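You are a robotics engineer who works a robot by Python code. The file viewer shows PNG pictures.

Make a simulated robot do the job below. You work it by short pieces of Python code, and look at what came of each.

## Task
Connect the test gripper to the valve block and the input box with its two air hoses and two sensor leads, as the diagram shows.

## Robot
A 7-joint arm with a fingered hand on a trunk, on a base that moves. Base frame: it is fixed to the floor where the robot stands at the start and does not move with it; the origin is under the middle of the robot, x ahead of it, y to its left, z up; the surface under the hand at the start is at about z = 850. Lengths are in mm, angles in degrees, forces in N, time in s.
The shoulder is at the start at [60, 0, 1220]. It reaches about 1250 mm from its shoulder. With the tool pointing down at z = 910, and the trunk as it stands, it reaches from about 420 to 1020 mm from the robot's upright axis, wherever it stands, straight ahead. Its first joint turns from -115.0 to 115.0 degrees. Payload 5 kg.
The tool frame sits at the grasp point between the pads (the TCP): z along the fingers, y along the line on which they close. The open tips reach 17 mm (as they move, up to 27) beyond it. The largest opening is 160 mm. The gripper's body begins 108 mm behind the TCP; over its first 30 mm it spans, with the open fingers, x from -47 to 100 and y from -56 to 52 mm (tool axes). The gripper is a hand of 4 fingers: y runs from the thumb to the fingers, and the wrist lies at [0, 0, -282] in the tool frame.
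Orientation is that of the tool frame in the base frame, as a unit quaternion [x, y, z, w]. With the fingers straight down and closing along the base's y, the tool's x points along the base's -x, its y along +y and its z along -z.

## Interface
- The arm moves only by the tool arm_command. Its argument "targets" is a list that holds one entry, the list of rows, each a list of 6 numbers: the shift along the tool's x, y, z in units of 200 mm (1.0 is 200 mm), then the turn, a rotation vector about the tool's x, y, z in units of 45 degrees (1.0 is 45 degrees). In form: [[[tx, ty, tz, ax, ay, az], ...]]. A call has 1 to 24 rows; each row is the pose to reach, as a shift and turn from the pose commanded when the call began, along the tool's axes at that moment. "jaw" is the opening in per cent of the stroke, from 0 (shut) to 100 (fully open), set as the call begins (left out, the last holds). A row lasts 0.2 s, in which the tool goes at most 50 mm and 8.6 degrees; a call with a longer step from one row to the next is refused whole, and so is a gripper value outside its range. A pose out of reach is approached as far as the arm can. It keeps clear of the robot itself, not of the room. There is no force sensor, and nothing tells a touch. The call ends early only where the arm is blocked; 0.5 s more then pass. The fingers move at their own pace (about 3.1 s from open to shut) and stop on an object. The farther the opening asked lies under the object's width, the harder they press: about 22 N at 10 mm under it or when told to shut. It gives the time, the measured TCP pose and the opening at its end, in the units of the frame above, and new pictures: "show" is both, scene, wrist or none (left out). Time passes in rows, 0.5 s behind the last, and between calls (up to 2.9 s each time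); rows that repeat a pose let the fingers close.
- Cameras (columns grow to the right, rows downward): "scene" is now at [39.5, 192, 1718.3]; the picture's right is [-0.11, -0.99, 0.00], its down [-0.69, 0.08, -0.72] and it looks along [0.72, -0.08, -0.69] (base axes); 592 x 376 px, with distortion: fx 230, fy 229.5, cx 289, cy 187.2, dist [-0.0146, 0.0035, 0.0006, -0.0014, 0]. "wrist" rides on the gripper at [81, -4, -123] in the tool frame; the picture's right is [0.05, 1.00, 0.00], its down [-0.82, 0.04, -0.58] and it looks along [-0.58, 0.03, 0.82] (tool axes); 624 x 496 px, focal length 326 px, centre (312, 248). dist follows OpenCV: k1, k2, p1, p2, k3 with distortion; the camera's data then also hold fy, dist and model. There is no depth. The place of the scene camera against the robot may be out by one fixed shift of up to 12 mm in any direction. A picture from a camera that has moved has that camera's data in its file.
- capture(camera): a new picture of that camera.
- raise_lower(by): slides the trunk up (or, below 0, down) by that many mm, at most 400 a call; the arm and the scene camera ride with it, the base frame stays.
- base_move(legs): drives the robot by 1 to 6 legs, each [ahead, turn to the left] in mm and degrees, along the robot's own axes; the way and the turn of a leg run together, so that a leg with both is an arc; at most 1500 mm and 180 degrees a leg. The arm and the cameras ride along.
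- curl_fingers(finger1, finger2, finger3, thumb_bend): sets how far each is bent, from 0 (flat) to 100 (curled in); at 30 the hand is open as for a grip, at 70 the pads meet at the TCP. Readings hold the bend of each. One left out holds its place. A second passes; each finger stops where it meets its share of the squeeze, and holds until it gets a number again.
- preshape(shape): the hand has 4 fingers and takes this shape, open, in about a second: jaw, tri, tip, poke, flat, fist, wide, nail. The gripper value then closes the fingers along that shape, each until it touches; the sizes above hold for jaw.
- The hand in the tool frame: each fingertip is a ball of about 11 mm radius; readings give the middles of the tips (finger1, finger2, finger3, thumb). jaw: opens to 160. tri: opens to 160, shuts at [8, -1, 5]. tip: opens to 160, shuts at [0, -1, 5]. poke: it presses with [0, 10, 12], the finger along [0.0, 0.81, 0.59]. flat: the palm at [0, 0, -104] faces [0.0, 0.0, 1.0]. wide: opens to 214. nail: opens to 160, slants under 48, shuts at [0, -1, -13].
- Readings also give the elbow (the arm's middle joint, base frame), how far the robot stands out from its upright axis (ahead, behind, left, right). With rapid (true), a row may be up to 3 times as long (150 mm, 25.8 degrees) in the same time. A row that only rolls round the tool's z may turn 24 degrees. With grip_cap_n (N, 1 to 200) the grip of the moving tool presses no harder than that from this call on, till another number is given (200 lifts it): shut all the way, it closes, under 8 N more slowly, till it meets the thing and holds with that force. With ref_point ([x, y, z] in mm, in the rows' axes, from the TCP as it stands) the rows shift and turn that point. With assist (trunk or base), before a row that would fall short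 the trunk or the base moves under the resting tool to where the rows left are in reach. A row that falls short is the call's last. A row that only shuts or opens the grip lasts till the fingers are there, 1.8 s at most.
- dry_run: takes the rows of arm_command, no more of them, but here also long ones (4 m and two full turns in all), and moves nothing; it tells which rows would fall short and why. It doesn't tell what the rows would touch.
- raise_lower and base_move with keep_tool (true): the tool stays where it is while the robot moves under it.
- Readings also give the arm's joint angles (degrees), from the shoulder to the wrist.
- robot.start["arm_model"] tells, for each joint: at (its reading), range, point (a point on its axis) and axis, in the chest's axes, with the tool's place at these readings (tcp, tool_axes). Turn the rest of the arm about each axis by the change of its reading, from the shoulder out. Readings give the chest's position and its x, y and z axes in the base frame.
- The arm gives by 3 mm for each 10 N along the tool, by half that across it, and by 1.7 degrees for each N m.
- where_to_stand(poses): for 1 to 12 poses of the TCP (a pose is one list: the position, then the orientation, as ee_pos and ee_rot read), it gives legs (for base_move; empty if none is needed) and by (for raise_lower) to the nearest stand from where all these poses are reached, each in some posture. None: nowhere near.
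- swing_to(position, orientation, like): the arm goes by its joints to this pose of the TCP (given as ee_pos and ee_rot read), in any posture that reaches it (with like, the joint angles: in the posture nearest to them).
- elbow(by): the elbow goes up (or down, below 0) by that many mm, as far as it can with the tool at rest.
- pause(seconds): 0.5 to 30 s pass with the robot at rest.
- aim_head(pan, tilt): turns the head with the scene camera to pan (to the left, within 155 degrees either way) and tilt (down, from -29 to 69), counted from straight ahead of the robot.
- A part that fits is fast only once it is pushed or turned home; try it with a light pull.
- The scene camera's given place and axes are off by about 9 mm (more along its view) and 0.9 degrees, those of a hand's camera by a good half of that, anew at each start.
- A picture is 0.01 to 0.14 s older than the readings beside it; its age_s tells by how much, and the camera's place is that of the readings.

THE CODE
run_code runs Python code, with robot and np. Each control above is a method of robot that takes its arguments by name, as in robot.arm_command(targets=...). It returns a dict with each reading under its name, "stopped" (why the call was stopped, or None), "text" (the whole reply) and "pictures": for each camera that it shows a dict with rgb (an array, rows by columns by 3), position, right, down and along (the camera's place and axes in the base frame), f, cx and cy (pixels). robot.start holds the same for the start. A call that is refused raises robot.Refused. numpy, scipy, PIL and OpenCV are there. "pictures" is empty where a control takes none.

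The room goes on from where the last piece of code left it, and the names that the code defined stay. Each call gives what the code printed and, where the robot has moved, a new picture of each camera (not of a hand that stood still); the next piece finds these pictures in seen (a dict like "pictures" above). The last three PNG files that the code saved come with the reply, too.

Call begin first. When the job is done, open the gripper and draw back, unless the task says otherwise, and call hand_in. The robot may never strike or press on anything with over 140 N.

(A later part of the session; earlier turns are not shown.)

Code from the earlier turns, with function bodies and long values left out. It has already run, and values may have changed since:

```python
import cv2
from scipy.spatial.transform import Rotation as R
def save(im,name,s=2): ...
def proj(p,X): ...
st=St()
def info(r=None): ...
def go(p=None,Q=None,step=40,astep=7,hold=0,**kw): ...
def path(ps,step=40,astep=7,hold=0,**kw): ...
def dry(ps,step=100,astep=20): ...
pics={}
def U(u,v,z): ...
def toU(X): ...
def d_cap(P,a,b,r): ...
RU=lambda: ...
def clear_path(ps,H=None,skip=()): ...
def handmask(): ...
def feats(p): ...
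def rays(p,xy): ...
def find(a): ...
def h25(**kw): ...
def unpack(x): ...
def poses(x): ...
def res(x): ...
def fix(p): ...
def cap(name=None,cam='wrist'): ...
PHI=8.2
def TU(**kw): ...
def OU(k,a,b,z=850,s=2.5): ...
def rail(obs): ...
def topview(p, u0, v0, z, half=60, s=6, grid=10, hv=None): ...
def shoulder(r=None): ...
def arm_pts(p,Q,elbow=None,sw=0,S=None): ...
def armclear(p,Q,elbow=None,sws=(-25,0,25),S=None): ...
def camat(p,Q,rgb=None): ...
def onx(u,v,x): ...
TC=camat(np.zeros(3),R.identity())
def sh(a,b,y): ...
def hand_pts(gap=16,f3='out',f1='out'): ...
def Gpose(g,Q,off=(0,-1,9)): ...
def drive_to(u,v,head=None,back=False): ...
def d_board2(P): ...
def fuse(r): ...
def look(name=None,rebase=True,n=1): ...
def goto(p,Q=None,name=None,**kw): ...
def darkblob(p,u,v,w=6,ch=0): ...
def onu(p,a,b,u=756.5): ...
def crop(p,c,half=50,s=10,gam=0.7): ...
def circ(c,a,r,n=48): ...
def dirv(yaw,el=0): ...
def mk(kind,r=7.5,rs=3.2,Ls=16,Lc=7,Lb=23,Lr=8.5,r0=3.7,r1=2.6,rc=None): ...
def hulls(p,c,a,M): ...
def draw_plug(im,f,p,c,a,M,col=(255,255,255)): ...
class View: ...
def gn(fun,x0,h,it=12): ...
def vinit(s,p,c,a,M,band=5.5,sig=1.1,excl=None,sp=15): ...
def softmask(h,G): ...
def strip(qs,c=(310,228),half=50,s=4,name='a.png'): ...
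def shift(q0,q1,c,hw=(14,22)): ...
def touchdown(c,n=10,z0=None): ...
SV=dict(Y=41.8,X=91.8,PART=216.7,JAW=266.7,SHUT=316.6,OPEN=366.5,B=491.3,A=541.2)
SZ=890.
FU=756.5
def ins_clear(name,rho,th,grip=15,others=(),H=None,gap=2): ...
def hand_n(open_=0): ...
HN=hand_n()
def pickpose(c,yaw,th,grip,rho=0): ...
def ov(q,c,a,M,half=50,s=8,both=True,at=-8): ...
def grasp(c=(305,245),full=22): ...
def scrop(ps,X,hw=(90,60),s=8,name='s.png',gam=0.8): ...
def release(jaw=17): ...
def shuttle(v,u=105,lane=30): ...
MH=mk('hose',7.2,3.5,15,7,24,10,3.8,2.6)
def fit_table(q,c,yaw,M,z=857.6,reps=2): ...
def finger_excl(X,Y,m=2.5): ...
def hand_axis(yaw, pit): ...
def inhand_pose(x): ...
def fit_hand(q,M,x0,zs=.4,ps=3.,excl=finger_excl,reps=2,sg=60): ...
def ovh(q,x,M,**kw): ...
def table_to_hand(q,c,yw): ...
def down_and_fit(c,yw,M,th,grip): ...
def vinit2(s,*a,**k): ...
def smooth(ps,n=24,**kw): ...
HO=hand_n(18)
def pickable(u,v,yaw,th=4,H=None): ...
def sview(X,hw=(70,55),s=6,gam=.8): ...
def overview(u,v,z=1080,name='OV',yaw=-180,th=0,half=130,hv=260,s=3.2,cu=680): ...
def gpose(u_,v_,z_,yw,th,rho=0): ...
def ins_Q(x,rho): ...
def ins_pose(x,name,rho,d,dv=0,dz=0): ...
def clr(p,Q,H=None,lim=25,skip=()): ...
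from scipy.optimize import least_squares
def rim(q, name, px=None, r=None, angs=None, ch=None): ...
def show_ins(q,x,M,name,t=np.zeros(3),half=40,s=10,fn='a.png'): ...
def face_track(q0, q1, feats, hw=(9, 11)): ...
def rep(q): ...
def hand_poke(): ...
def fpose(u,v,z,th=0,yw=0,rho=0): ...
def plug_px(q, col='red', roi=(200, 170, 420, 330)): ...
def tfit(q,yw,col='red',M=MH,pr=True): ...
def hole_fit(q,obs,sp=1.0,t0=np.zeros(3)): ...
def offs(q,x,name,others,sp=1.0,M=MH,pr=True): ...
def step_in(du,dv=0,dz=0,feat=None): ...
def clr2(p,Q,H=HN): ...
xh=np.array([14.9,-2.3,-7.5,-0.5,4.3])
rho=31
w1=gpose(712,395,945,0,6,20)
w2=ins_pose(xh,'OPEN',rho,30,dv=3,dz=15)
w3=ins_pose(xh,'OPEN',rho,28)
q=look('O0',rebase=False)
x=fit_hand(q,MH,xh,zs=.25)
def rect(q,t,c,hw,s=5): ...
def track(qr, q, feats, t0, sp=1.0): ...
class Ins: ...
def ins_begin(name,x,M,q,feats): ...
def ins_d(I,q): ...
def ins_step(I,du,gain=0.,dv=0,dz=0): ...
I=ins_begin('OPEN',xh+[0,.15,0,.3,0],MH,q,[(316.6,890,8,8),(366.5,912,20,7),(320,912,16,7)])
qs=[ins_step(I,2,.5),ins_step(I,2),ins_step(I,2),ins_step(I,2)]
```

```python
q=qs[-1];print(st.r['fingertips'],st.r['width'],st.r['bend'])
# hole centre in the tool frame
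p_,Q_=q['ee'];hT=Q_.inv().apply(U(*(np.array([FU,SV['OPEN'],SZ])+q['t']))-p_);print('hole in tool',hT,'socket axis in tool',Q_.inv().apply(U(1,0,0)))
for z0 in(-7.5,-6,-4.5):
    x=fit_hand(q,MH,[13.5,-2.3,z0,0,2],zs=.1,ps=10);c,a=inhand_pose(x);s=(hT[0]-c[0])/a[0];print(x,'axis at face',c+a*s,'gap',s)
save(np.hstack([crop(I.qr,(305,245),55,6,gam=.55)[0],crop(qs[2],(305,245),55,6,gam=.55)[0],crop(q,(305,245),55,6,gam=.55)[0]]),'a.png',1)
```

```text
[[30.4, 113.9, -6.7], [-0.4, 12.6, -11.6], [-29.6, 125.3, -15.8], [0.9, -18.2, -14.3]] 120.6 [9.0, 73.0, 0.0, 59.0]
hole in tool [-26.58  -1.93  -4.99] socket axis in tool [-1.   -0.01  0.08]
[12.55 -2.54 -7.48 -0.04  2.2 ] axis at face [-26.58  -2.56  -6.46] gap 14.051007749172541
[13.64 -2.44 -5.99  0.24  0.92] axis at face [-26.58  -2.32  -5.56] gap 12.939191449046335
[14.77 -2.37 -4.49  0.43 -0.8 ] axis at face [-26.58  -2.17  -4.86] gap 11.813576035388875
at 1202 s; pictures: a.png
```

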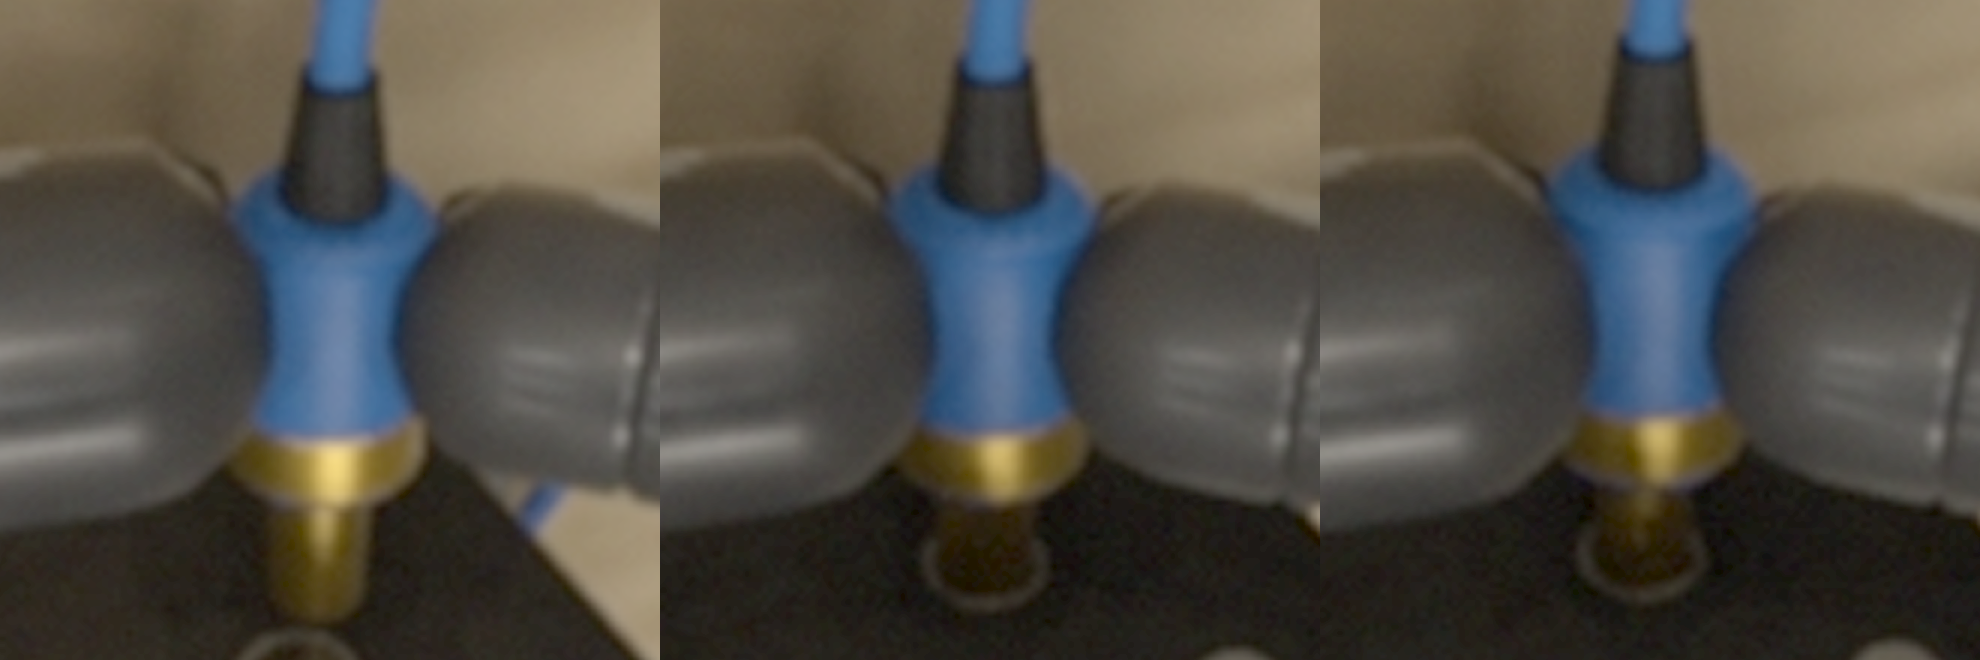

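```python
up=toU(st.R.apply([0,0,-1.]));print(up)
qs=[ins_step(I,-1.5,0,1.0*up[1],1.0*up[2]),ins_step(I,0,0,1.3*up[1],1.3*up[2]),ins_step(I,1.5),ins_step(I,1.5)]
save(np.hstack([crop(q,(305,248),52,4,gam=.55)[0] for q in qs]),'a.png',1)
```

```text
[-0.07 -0.51  0.85]
cmd [13.   -2.15  1.75] hole-tip [-3.93  1.28 -1.16] lag [0.96 0.87 1.09] boot [-0.3 -4.6] [0.8, 0.99, 0.98] rot [-0.3 -0.1  0.2]
cmd [13.   -2.82  2.86] hole-tip [-3.8   2.05 -1.98] lag [0.83 0.78 0.81] boot [-0.32 -4.45] [0.75, 0.99, 0.98] rot [-0.3 -0.1  0.2]
cmd [14.5  -2.82  2.86] hole-tip [-4.15  2.   -1.86] lag [-0.32  0.83  0.68] boot [-0.34 -4.77] [0.74, 0.99, 0.98] rot [-0.3 -0.1  0.2]
cmd [16.   -2.82  2.86] hole-tip [-5.38  2.19 -1.62] lag [-0.59  0.63  0.42] boot [-0.58 -6.23] [0.99, 0.98] rot [-0.3 -0.2  0.1]
at 1206 s; pictures: scene, wrist, a.png
```

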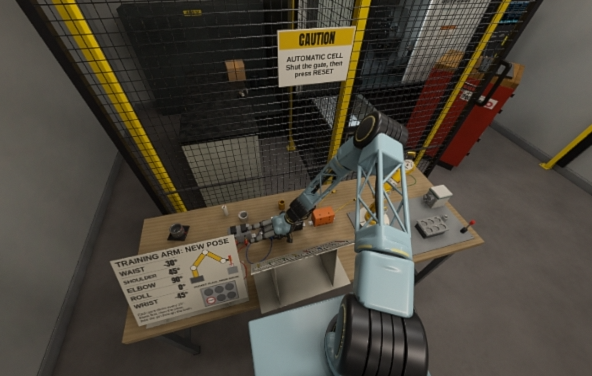

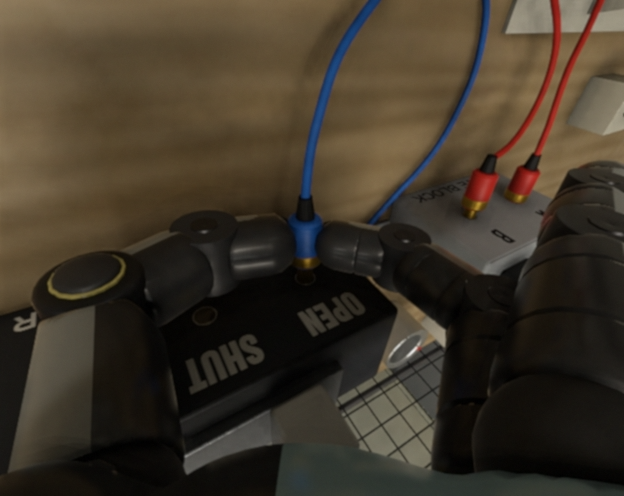

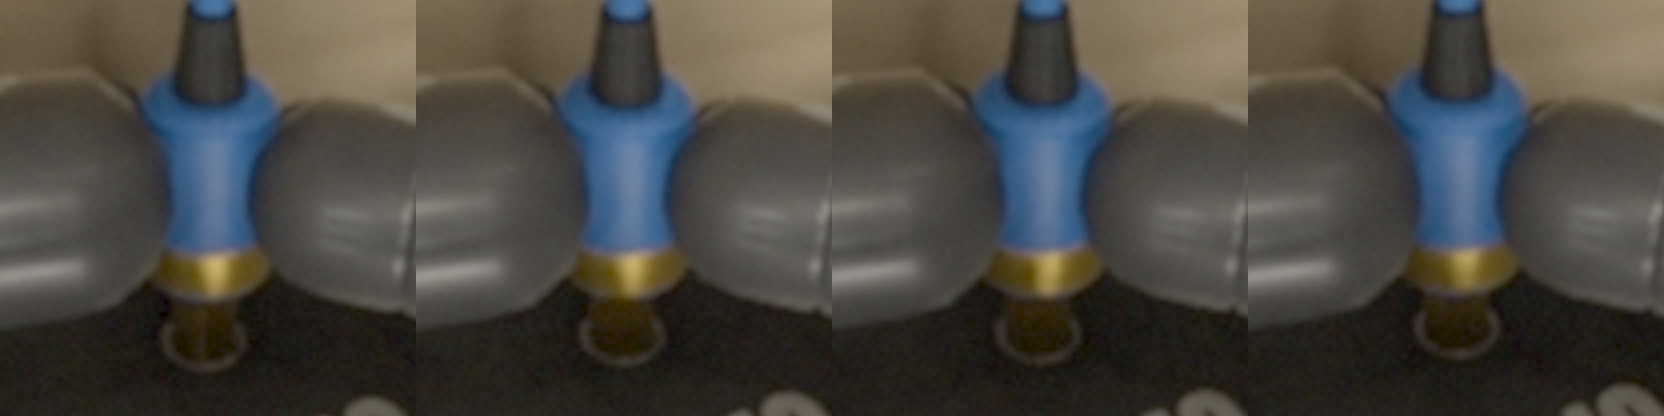

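```python
q=ins_step(I,-1.2);qs=[q]
r=go(jaw=9,hold=5,grip_cap_n=22);q=look(rebase=False);qs.append(q);print(r['width'],q['tips'].ravel());track(I.qr,q,I.feats,I.qr['t'])
def hole_tool(q,name):
    p_,Q_=q['ee'];return Q_.inv().apply(U(*(np.array([FU,SV[name],SZ])+q['t']))-p_),Q_.inv().apply(U(1,0,0))
hT,aT=hole_tool(q,'OPEN');print(hT,aT)
for z0 in(-6,-4.5,-3,-1.5):
    x=fit_hand(q,MH,[13.5,-2.3,z0,0,0],zs=.1,ps=10);c,a=inhand_pose(x);s=(hT[0]-c[0])/a[0];print(x,'axis at face',c+a*s,'gap',s)
save(np.hstack([crop(q,(305,240),55,7,gam=.55)[0] for q in qs]),'a.png',1)
```

```text
cmd [14.8  -2.82  2.86] hole-tip [-5.27  2.19 -2.44] lag [0.51 0.61 1.23] boot [-0.46 -5.65] [0.99, 0.98] rot [-0.3 -0.2  0.1]
14.7 [ 30.7 124.  -13.4  -0.7  17.  -12.1 -29.8 125.2 -15.   -0.2 -21.  -12.6]
[-25.31  -1.59  -2.17] [-1.   -0.01  0.08]
[11.48 -2.67 -5.98  0.21  4.83] axis at face [-25.31  -2.58  -3.84] gap 13.921305598527905
[12.67 -2.51 -4.48  0.67  3.2 ] axis at face [-25.31  -2.22  -3.06] gap 12.684262683649088
[13.81 -2.43 -2.99  0.94  1.64] axis at face [-25.31  -2.01  -2.26] gap 11.519010689990994
[14.9  -2.33 -1.5   1.28  0.05] axis at face [-25.31  -1.76  -1.48] gap 10.413505542561763
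at 1210 s; pictures: scene, wrist, a.png
```

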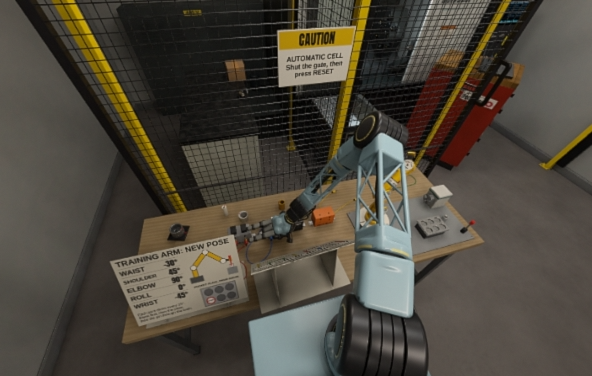

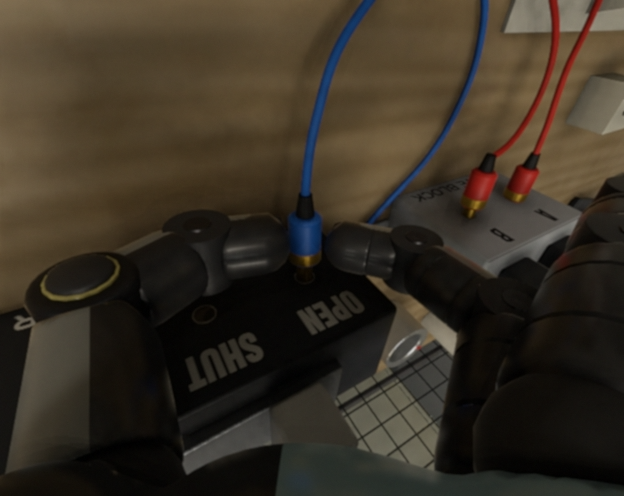

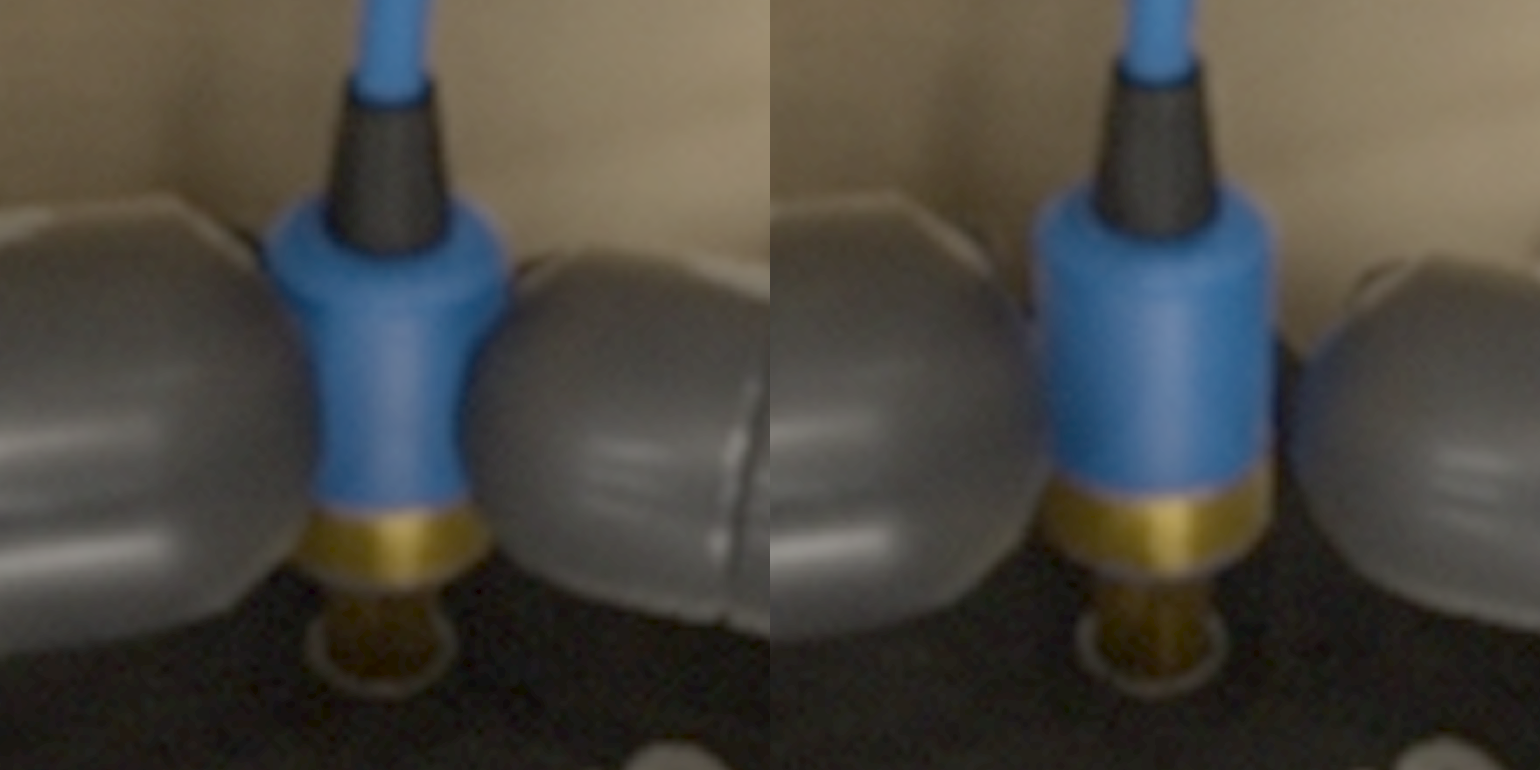

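```python
xg=np.array([17.5,-1.8,-10.5,0,6.5])
for r_ in(29,31,33): print(r_,clr2(*ins_pose(xg,'OPEN',r_,0)))
go(jaw=13,hold=3)
def regrip_pose(I,xg,rho,gap,lag):
    p,Q=ins_pose(xg,I.name,rho,gap);return p+U(*(I.qr['t']-lag)),Q
p,Q=regrip_pose(I,xg,32,11.5,np.array([.8,1.,.7]))
go(p,Q,step=2,astep=1);q=look(rebase=False)
def where(I,q,xg):
    track(I.qr,q,I.feats,I.qr['t']);hT,aT=hole_tool(q,I.name);g=hT-aT*hT[0]/aT[0];print('hole',hT,'axis',aT,'socket axis at the pinch y,z',g[1:],'dist',hT[0]/aT[0]);return g
where(I,q,xg);save(crop(q,(305,250),60,7,gam=.55)[0],'a.png',1)
```

```text
29 {'pinch': np.float64(5.0), 'rest': np.float64(-1.0), 'at': [-30.0, 126.0, -16.0], 'table': np.float64(14.9), 'board': np.float64(43.4)}
31 {'pinch': np.float64(5.0), 'rest': np.float64(3.4), 'at': [-30.0, 126.0, -16.0], 'table': np.float64(13.5), 'board': np.float64(42.0)}
33 {'pinch': np.float64(5.0), 'rest': np.float64(3.7), 'at': [-25.0, -35.0, -127.0], 'table': np.float64(12.2), 'board': np.float64(40.5)}
hole [-28.52  -2.41  -7.42] axis [-0.99 -0.    0.11] socket axis at the pinch y,z [ -2.39 -10.57] dist 28.69811298165727
at 1213 s; pictures: scene, wrist, a.png
```

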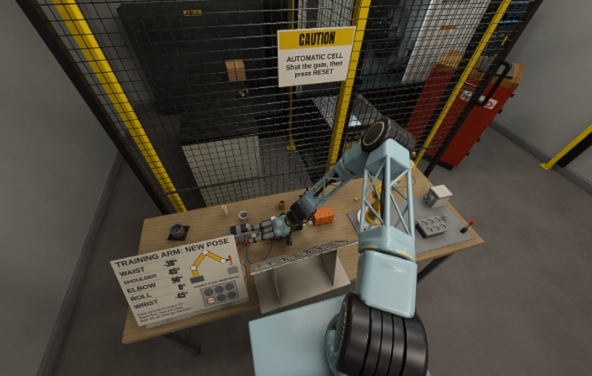

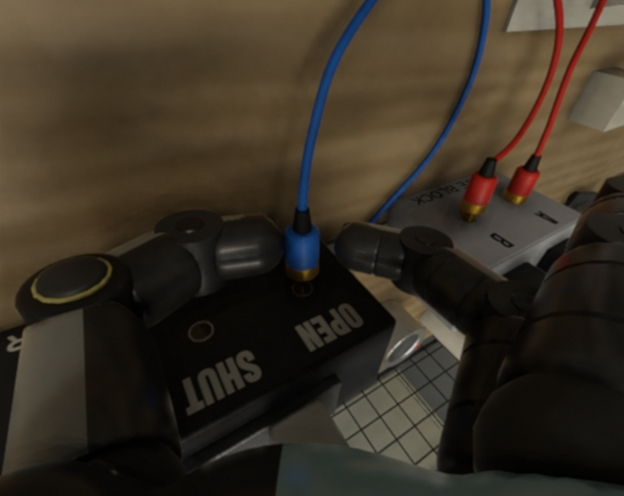

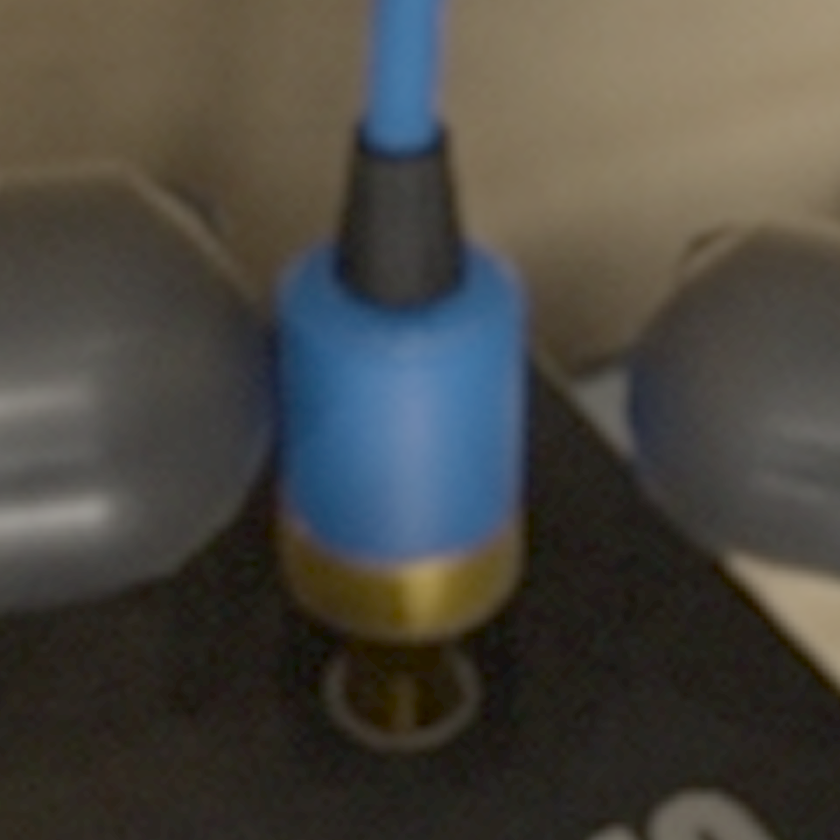

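```python
go(st.p+st.R.apply([0,-0.6,0.8]))
r=go(jaw=0,grip_cap_n=5,hold=8);q=look(rebase=False);qs=[q];print(r['width'],r['fingertips'])
r=go(jaw=0,grip_cap_n=12,hold=6);r=go(jaw=0,grip_cap_n=22,hold=8);print(r['width'],r['fingertips'])
robot.curl_fingers(finger1=0,finger3=0);robot.pause(seconds=3)
q=look(rebase=False);qs.append(q);print(q['tips'].ravel(),st.r['bend']);g=where(I,q,xg)
hT,aT=hole_tool(q,'OPEN')
for z0 in(-12,-10.5,-9):
    x=fit_hand(q,MH,[17.5,-2,z0,0,4],zs=.1,ps=10);c,a=inhand_pose(x);s=(hT[0]-c[0])/a[0];print(x,'axis at face',c+a*s,'gap',s)
save(np.hstack([crop(q,(305,250),55,7,gam=.55)[0] for q in qs]),'a.png',1)
```

```text
11.2 [[30.5, 100.8, 0.8], [-0.3, 15.2, -11.9], [-30.0, 101.4, 0.9], [0.1, -17.6, -13.7]]
8.0 [[30.1, 93.5, 4.0], [-0.5, 14.1, -11.6], [-29.9, 99.4, 3.6], [-0.1, -17.2, -14.1]]
[ 29.6 120.3 -12.9  -0.5  14.1 -11.6 -30.5 125.8 -15.   -0.1 -17.2 -14.1] [5.0, 73.0, 0.0, 59.0]
hole [-28.57  -1.6   -8.26] axis [-0.99 -0.    0.11] socket axis at the pinch y,z [ -1.54 -11.48] dist 28.74858168267188
[ 14.79  -0.41 -11.99   0.79   6.27] axis at face [-28.57  -0.01  -8.85] gap 13.955830055072836
[ 16.06  -0.43 -10.5    0.64   4.73] axis at face [-28.57  -0.11  -8.13] gap 12.611895497529218
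[17.28 -0.44 -9.    0.52  3.13] axis at face [-28.57  -0.18  -7.44] gap 11.327178712617004
at 1224 s; pictures: scene, wrist, a.png
```

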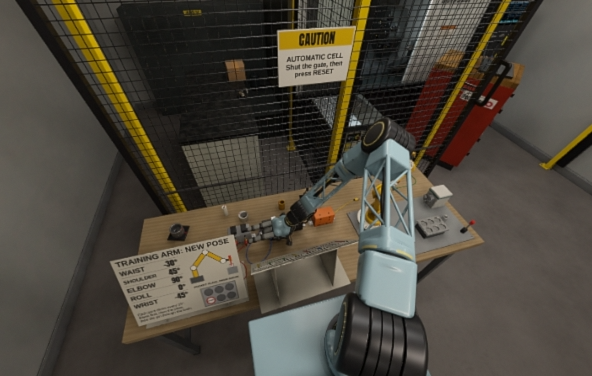

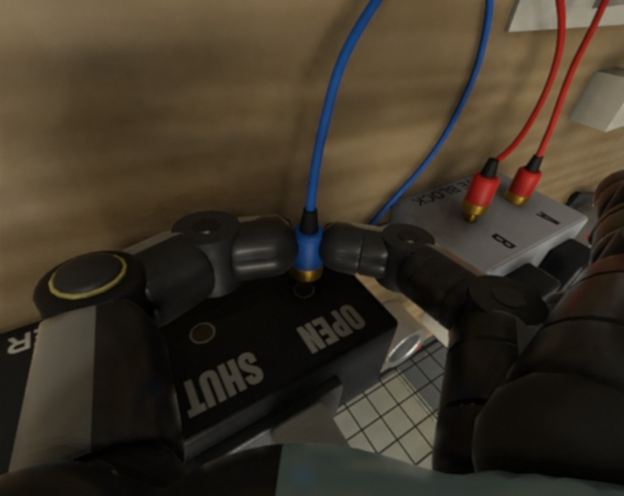

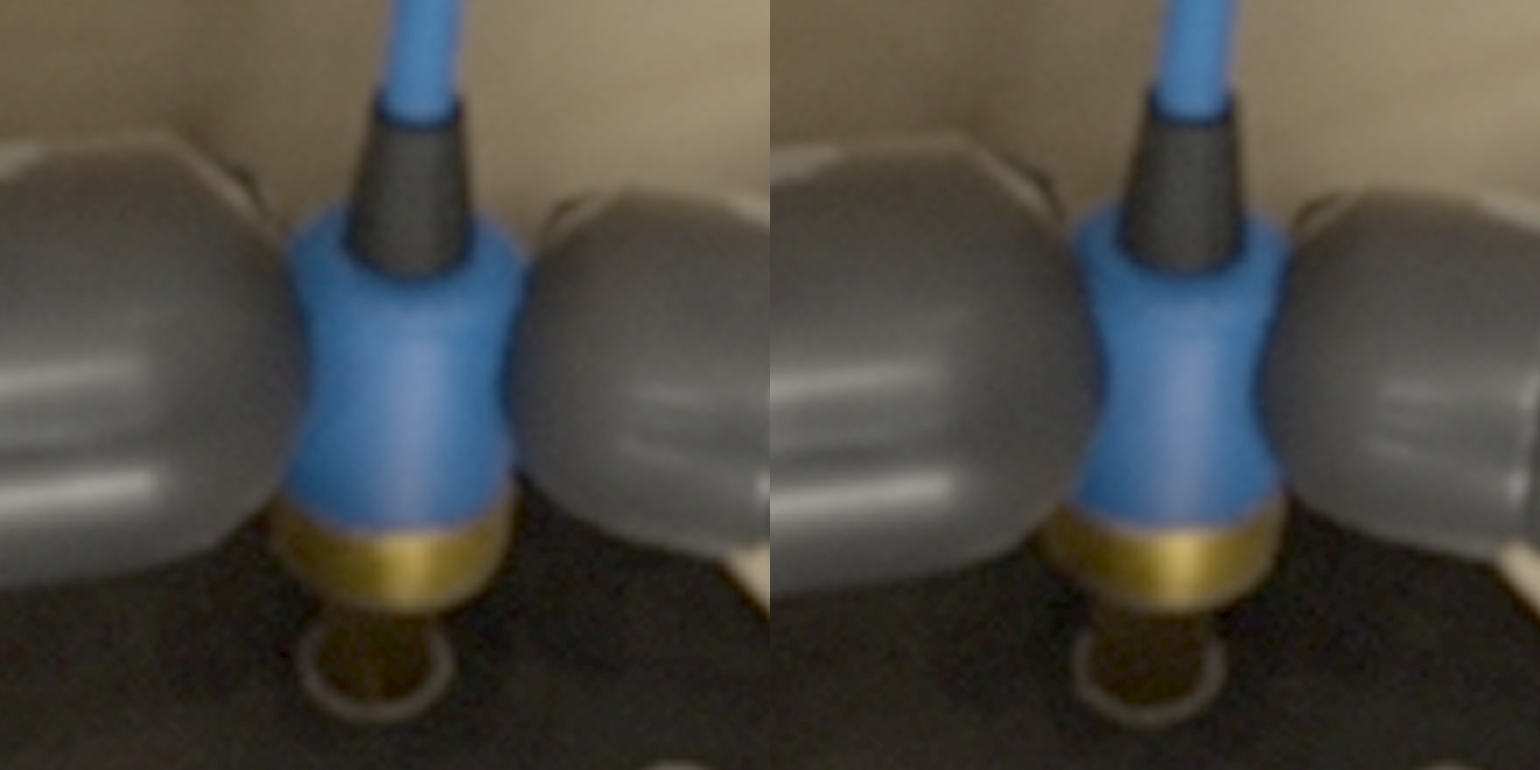

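```python
def rebase_ins(I,q,x):
    I.qb=q;I.x=np.array(x,float);c,a=inhand_pose(I.x);I.boot=tuple(np.round(proj(dict(TC),c-a*28)[0]).astype(int))
def ins_step(I,du,gain=0.,dv=0,dz=0):
    go(st.p+U(du,gain*I.d[1]+dv,gain*I.d[2]+dz));q=look(rebase=False);t,sc=track(I.qr,q,I.feats,I.qr['t']);I.q=q;I.d=ins_d(I,q)
    I.slip=shift(getattr(I,'qb',I.qr),q,I.boot,(9,9));I.lag=toU(q['ee'][0]-q['cmd'][0])-t+I.qr['t']
    print('cmd',toU(q['cmd'][0]-I.qr['cmd'][0]),'hole-tip',I.d,'lag',I.lag,'boot',I.slip,sc,'rot',np.degrees((st.R.inv()*q['ee'][1]).as_rotvec()).round(1))
    return q
rebase_ins(I,q,[16.5,-0.6,-10.4,0,6.5])
I.feats=[(366.5,916,20,7),(320,916,16,7)]
dd=toU(st.R.apply([0,-0.8,-1.0]))
qs=[ins_step(I,1,0,dd[1],dd[2])]
for i in range(4):
    qs.append(ins_step(I,2))
    if abs(I.slip[1])>3: break
save(np.hstack([crop(q,(305,255),45,4,gam=.55)[0] for q in qs]),'a.png',1)
```

```text
cmd [12.85 -0.92 -2.11] hole-tip [-4.16 -0.53 -0.28] lag [0.32 1.64 1.04] boot [ 0.11 -0.21] [0.97, 0.96] rot [-0.   0.2 -0.1]
cmd [14.85 -0.92 -2.11] hole-tip [-6.24 -0.75 -0.1 ] lag [0.43 1.9  0.82] boot [ 0.17 -0.26] [0.97, 0.96] rot [ 0.   0.1 -0.1]
cmd [16.85 -0.92 -2.11] hole-tip [-8.3  -0.43 -0.09] lag [0.47 1.53 0.83] boot [ 0.09 -0.38] [0.97, 0.96] rot [-0.   0.1 -0.2]
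cmd [18.85 -0.92 -2.11] hole-tip [-9.14 -0.32 -0.28] lag [-0.69  1.44  1.02] boot [ 0.12 -0.58] [0.97, 0.96] rot [-0.1  0.1 -0.2]
cmd [20.85 -0.92 -2.11] hole-tip [-10.59  -0.08  -0.61] lag [-1.22  1.22  1.34] boot [ 0.13 -0.83] [0.97, 0.96] rot [-0.1  0.1 -0.1]
at 1229 s; pictures: scene, wrist, a.png
```

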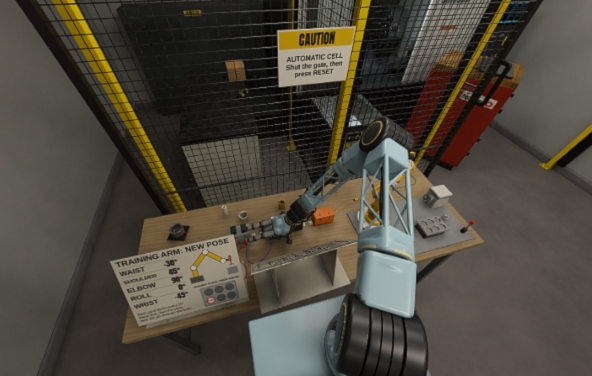

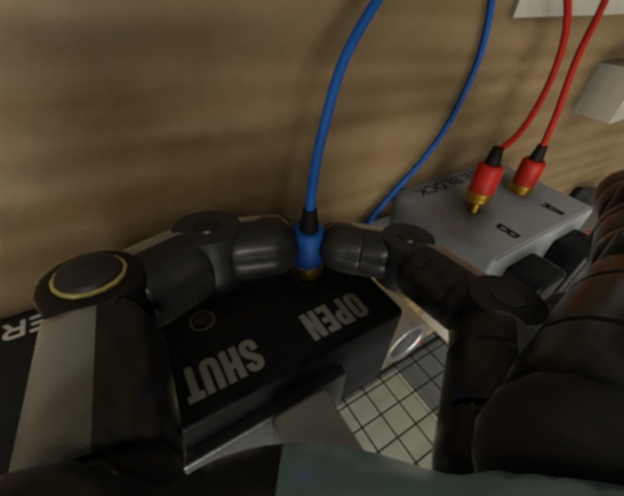

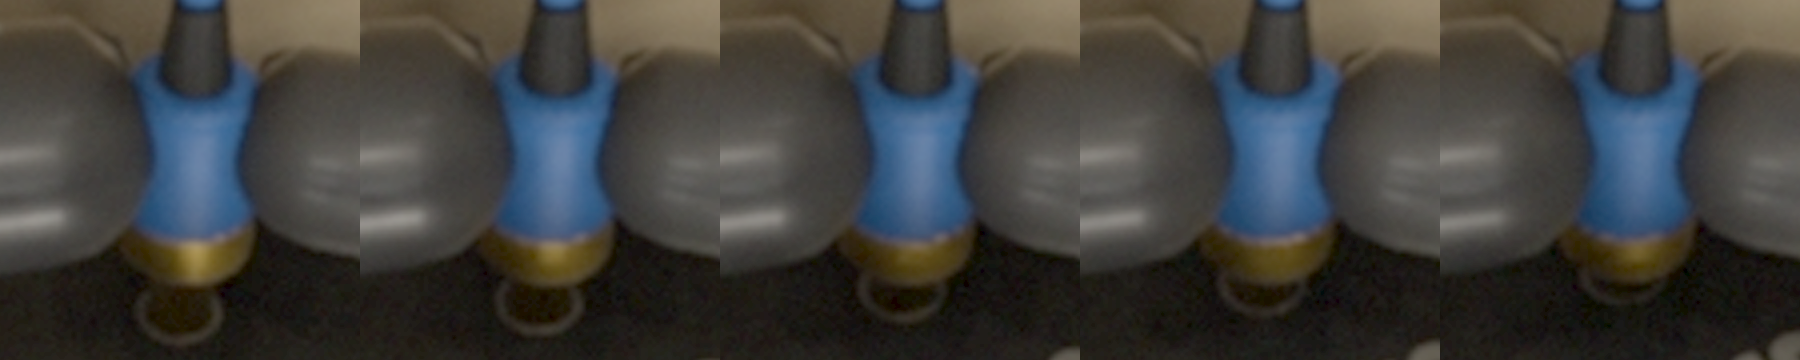

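```python
def push_home(I,n=8,du=1.5,maxlag=7.,home=None):
    home=home or -(I.M['tip']-1.2);lag0=I.lag0;qs=[];prev=I.d[0];still=0
    for i in range(n):
        qs.append(ins_step(I,du));adv=prev-I.d[0];prev=I.d[0]
        still=still+1 if adv<.4 else 0
        if abs(I.slip[1])>3.5 or lag0-I.lag[0]>maxlag or (I.d[0]<home and still>=2): break
    return qs
I.lag0=0.8
qs=push_home(I)
save(np.hstack([crop(q,(305,255),45,3,gam=.55)[0] for q in qs]),'a.png',1)
```

```text
cmd [22.35 -0.92 -2.11] hole-tip [-10.98  -0.06  -0.94] lag [-2.33  1.24  1.68] boot [ 0.19 -0.91] [0.97, 0.96] rot [-0.1  0.1 -0.1]
cmd [23.85 -0.92 -2.11] hole-tip [-11.74  -0.04  -1.12] lag [-3.09  1.19  1.88] boot [ 0.18 -1.32] [0.96, 0.96] rot [-0.2  0.1 -0.1]
cmd [25.35 -0.92 -2.11] hole-tip [-13.65  -0.02  -0.73] lag [-2.67  1.17  1.48] boot [ 0.18 -1.55] [0.97, 0.96] rot [-0.1  0.1 -0.1]
cmd [26.85 -0.92 -2.11] hole-tip [-15.01  -0.11  -0.99] lag [-2.82  1.26  1.78] boot [ 0.22 -1.81] [0.96, 0.96] rot [-0.1  0.2 -0.1]
cmd [28.35 -0.92 -2.11] hole-tip [-16.03   0.07  -0.75] lag [-3.29  1.08  1.5 ] boot [ 0.33 -2.5 ] [0.96, 0.96] rot [-0.1  0.1 -0.1]
cmd [29.85 -0.92 -2.11] hole-tip [-16.63   0.32  -1.38] lag [-4.19  0.9   2.14] boot [ 0.3  -3.78] [0.96, 0.96] rot [-0.2  0.1 -0. ]
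at 1235 s; pictures: scene, wrist, a.png
```

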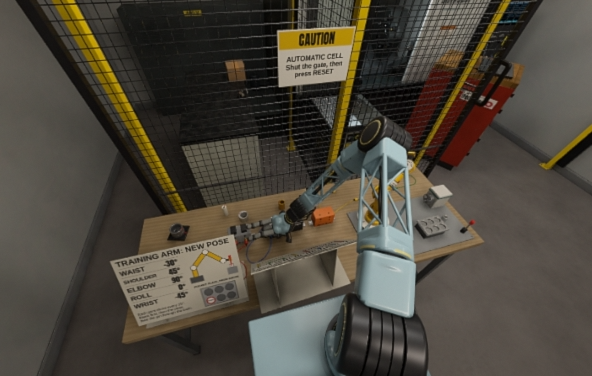

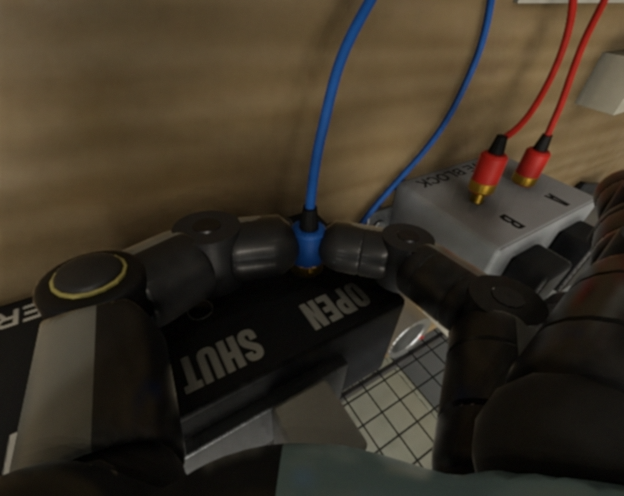

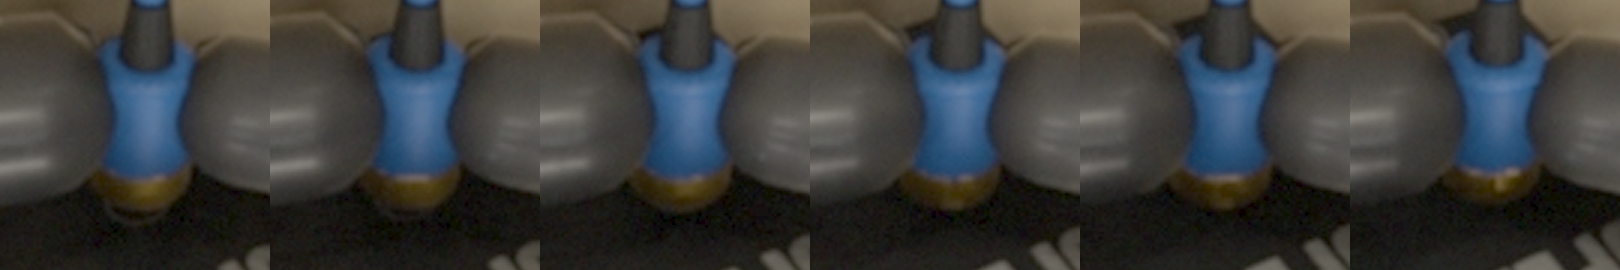

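```python
qs=[ins_step(I,-2.5),ins_step(I,-2.5),ins_step(I,-1.5),ins_step(I,-1.2)]
save(np.hstack([crop(q,(305,255),45,4,gam=.55)[0] for q in qs]),'a.png',1)
```

```text
cmd [27.35 -0.92 -2.11] hole-tip [-16.45   0.29  -1.32] lag [-1.87  0.85  2.05] boot [ 0.34 -3.27] [0.96, 0.96] rot [-0.2  0.1 -0.1]
cmd [24.85 -0.92 -2.11] hole-tip [-16.27   0.44  -1.34] lag [0.45 0.7  2.07] boot [ 0.49 -2.97] [0.96, 0.96] rot [-0.1  0.1 -0.2]
cmd [23.35 -0.92 -2.11] hole-tip [-15.73   0.34  -1.05] lag [1.39 0.73 1.82] boot [ 0.34 -2.26] [0.96, 0.96] rot [-0.1  0.2 -0.2]
cmd [22.15 -0.92 -2.11] hole-tip [-15.48   0.25  -0.82] lag [2.35 0.85 1.59] boot [ 0.34 -1.97] [0.96, 0.96] rot [-0.1  0.2 -0.2]
at 1239 s; pictures: scene, wrist, a.png
```

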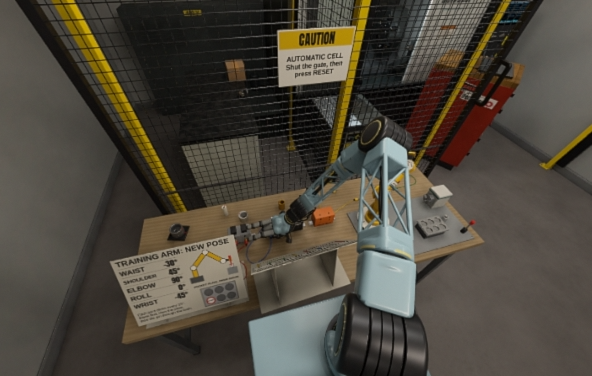

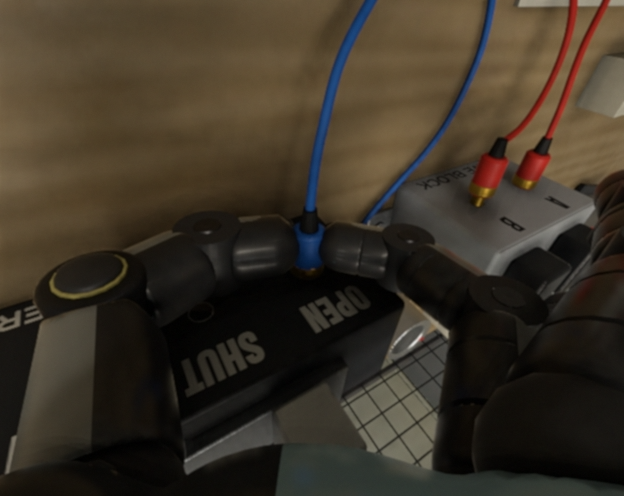

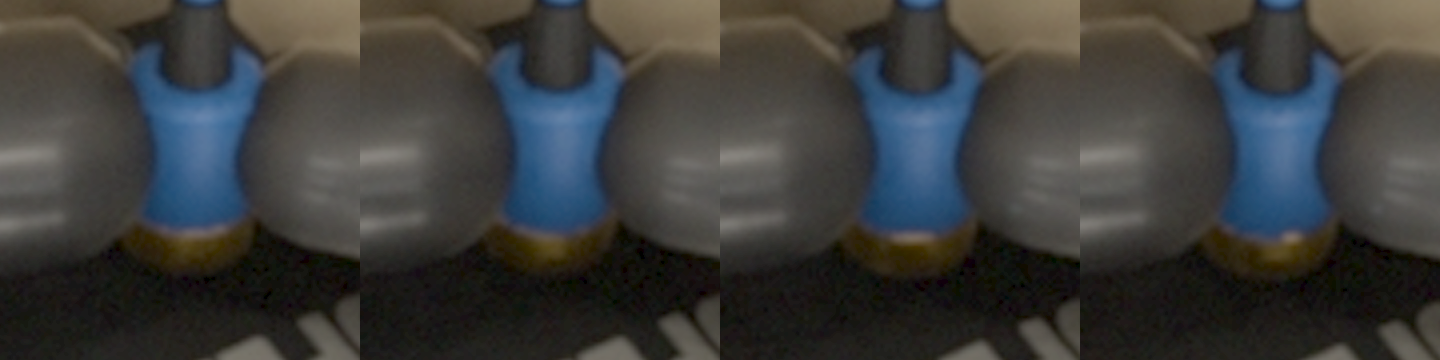

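```python
ins_step(I,-1.2);ins_step(I,2.8)
def let_go(jaw=19,up=35,back=3,rise=30):
    r=release(jaw);q=look(rebase=False)
    p1=st.p+U(-back,0,0);p2=p1+U(-3,0,0)+st.R.apply([0,0,-up]);p3=p2+U(0,0,rise)
    print(clear_path([(p1,st.R),(p2,st.R),(p3,st.R)],HO))
    path([(p1,st.R),(p2,st.R),(p3,st.R)],step=10);return q,look()
q,q2=let_go(back=5)
save(np.hstack([crop(q,(305,245),60,6,gam=.55)[0],crop(q2,(290,190),60,6,gam=.55)[0]]),'a.png',1)
```

```text
cmd [20.95 -0.92 -2.11] hole-tip [-15.48   0.2   -0.78] lag [3.54 0.87 1.55] boot [ 0.33 -1.94] [0.96, 0.96] rot [-0.1  0.2 -0.2]
cmd [23.75 -0.92 -2.11] hole-tip [-15.67   0.24  -0.73] lag [0.93 0.83 1.49] boot [ 0.39 -2.41] [0.96, 0.96] rot [-0.1  0.2 -0.2]
(7.9, 'valve')
at 1247 s; pictures: scene, wrist, a.png
```

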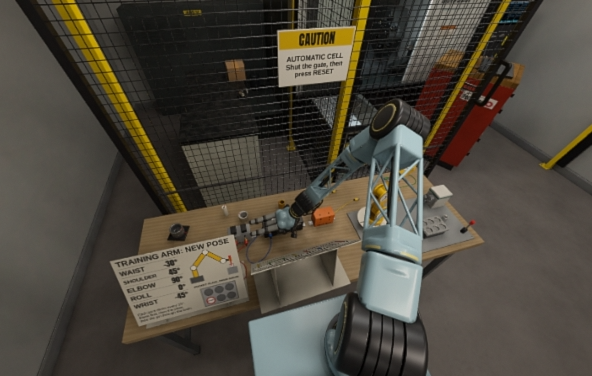

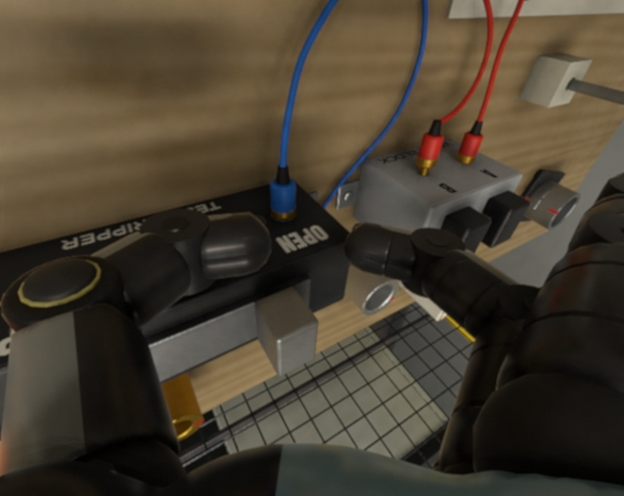

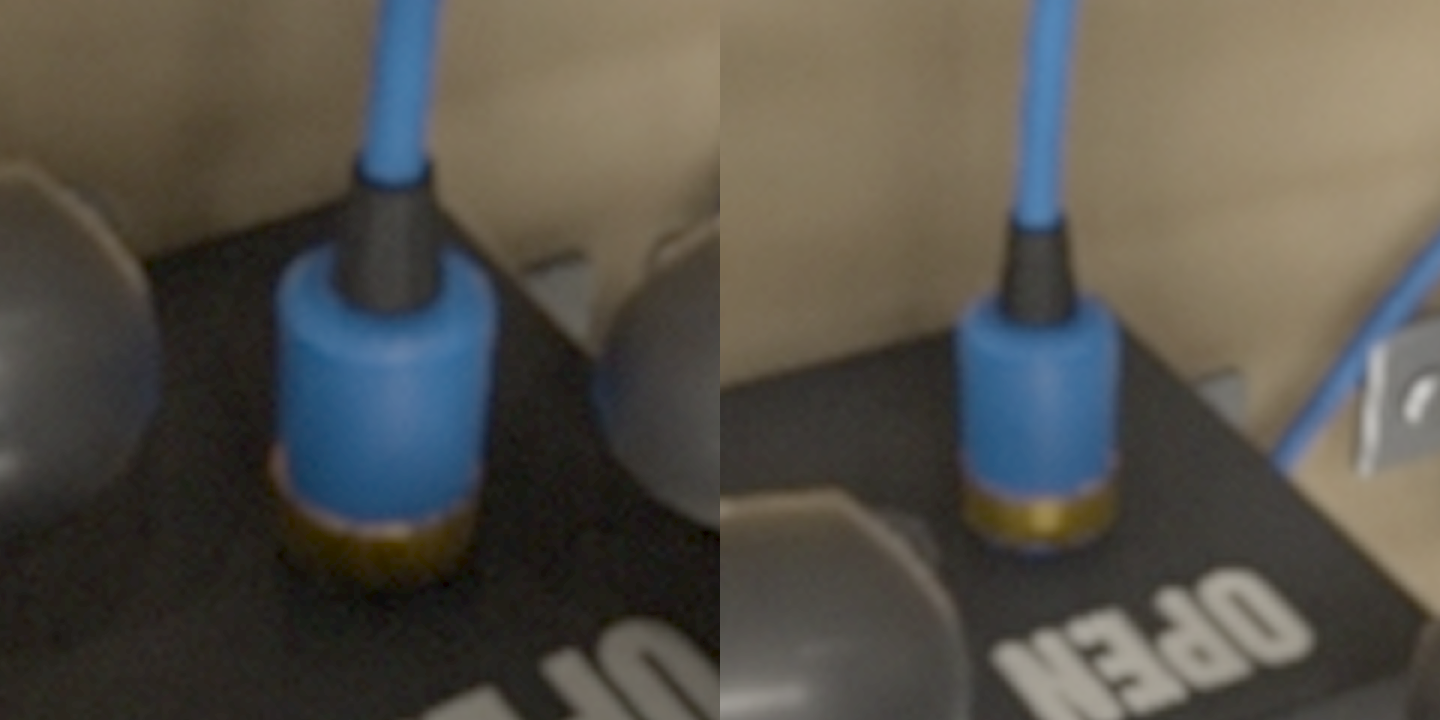

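```python
def nb_clear(p,Q,others,H=HN):
    P=RU().apply(Q.apply(H[:,:3])+p);return round(min((d_cap(P,[FU-17,SV[o],SZ],[FU,SV[o],SZ],7.5)-H[:,3]).min() for o in others),1)
xg=np.array([17.5,-1.5,-10.3,0,7])
for r_ in(14,17,20,23,26): print('SHUT',r_,clr2(*ins_pose(xg,'SHUT',r_,0)),nb_clear(*ins_pose(xg,'SHUT',r_,0),['OPEN']))
for r_ in(25,28,31): print('B',r_,clr2(*ins_pose(xg,'B',r_,8.7),HO),nb_clear(*ins_pose(xg,'B',r_,8.7),['A'],HO))
IB=ins_begin('B',xg,MH,pics['B1'],[(491,916,7,9)])
p,Q=regrip_pose(IB,xg,28,8.7,np.array([-.5,0,-.3]))
w=[(st.p+U(-5,40,25),st.R),(p+Q.apply([0,0,-45])+U(-3,0,20),Q),(p+Q.apply([0,0,-25]),Q)]
print(clear_path(w,HO));go(jaw=16);path(w,step=20,astep=4)
q=look(rebase=False);where(IB,q,xg);info()
```

```text
SHUT 14 {'pinch': np.float64(5.0), 'rest': np.float64(5.6), 'at': [-30.0, 61.0, -80.0], 'table': np.float64(25.6), 'board': np.float64(48.8)} 1.8
SHUT 17 {'pinch': np.float64(5.0), 'rest': np.float64(5.1), 'at': [-30.0, 61.0, -80.0], 'table': np.float64(23.4), 'board': np.float64(47.3)} 3.8
SHUT 20 {'pinch': np.float64(5.0), 'rest': np.float64(4.8), 'at': [-30.0, 65.0, -76.0], 'table': np.float64(21.3), 'board': np.float64(45.6)} 5.9
SHUT 23 {'pinch': np.float64(5.0), 'rest': np.float64(4.8), 'at': [-30.0, 69.0, -72.0], 'table': np.float64(19.1), 'board': np.float64(43.8)} 8.0
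SHUT 26 {'pinch': np.float64(5.0), 'rest': np.float64(4.6), 'at': [-25.0, -35.0, -127.0], 'table': np.float64(17.0), 'board': np.float64(41.9)} 10.1
B 25 {'pinch': np.float64(13.7), 'rest': np.float64(8.5), 'at': [-30.0, 93.0, -48.0], 'table': np.float64(13.9), 'board': np.float64(42.8)} 9.5
B 28 {'pinch': np.float64(13.7), 'rest': np.float64(10.2), 'at': [-30.0, 97.0, -44.0], 'table': np.float64(11.4), 'board': np.float64(40.8)} 11.5
B 31 {'pinch': np.float64(13.7), 'rest': np.float64(12.4), 'at': [-30.0, 101.0, -40.0], 'table': np.float64(8.9), 'board': np.float64(38.7)} 13.5
(18.0, 'valve')
hole [-22.72  -2.21  18.51] axis [-0.99  0.01  0.13] socket axis at the pinch y,z [-2.35 15.57] dist 22.912372595852037
t 1250.8 pos [653.1, 585.4, 906.1] rot [-0.051, 0.967, 0.246, 0.045] w 25.1 stopped None 
  J [21.5, 74.5, 35.7, 112.4, 43.4, -7.8, -142.5] elbow [606.9, 190.3, 1536.1] base [66.9, 272.0, 7.8] chest z 1436.4
at 1251 s; pictures: scene, wrist
```

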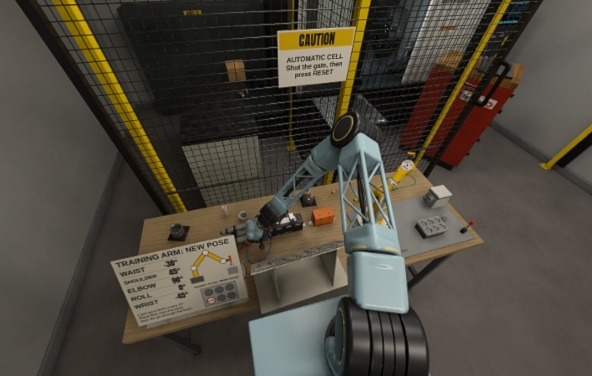

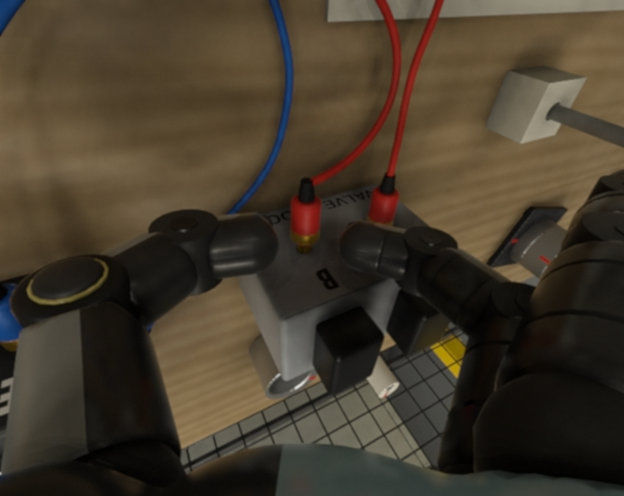

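```python
go(st.p+st.R.apply([0,-0.7,25.9]),step=5);q=look(rebase=False);g=where(IB,q,xg)
hT,aT=hole_tool(q,'B')
for z0 in(-12,-10.5,-9):
    x=fit_hand(q,MH,[17.5,-2,z0,0,6],zs=.1,ps=10);c,a=inhand_pose(x);s=(hT[0]-c[0])/a[0];print(x,'axis at face',c+a*s,'gap',s)
save(crop(q,(305,250),60,7,gam=.55)[0],'a.png',1)
```

```text
hole [-23.58  -1.47  -7.03] axis [-0.99  0.01  0.13] socket axis at the pinch y,z [ -1.63 -10.05] dist 23.77385822774339
[ 13.6   -1.43 -11.98   1.54   9.95] axis at face [-23.58  -0.79  -7.85] gap 10.351147693314271
[ 14.96  -1.48 -10.49   1.54   8.57] axis at face [-23.58  -0.84  -6.94] gap 8.899837631111366
[16.15 -1.47 -9.    1.8   7.73] axis at face [-23.58  -0.73  -5.8 ] gap 7.659640235109496
at 1253 s; pictures: scene, wrist, a.png
```

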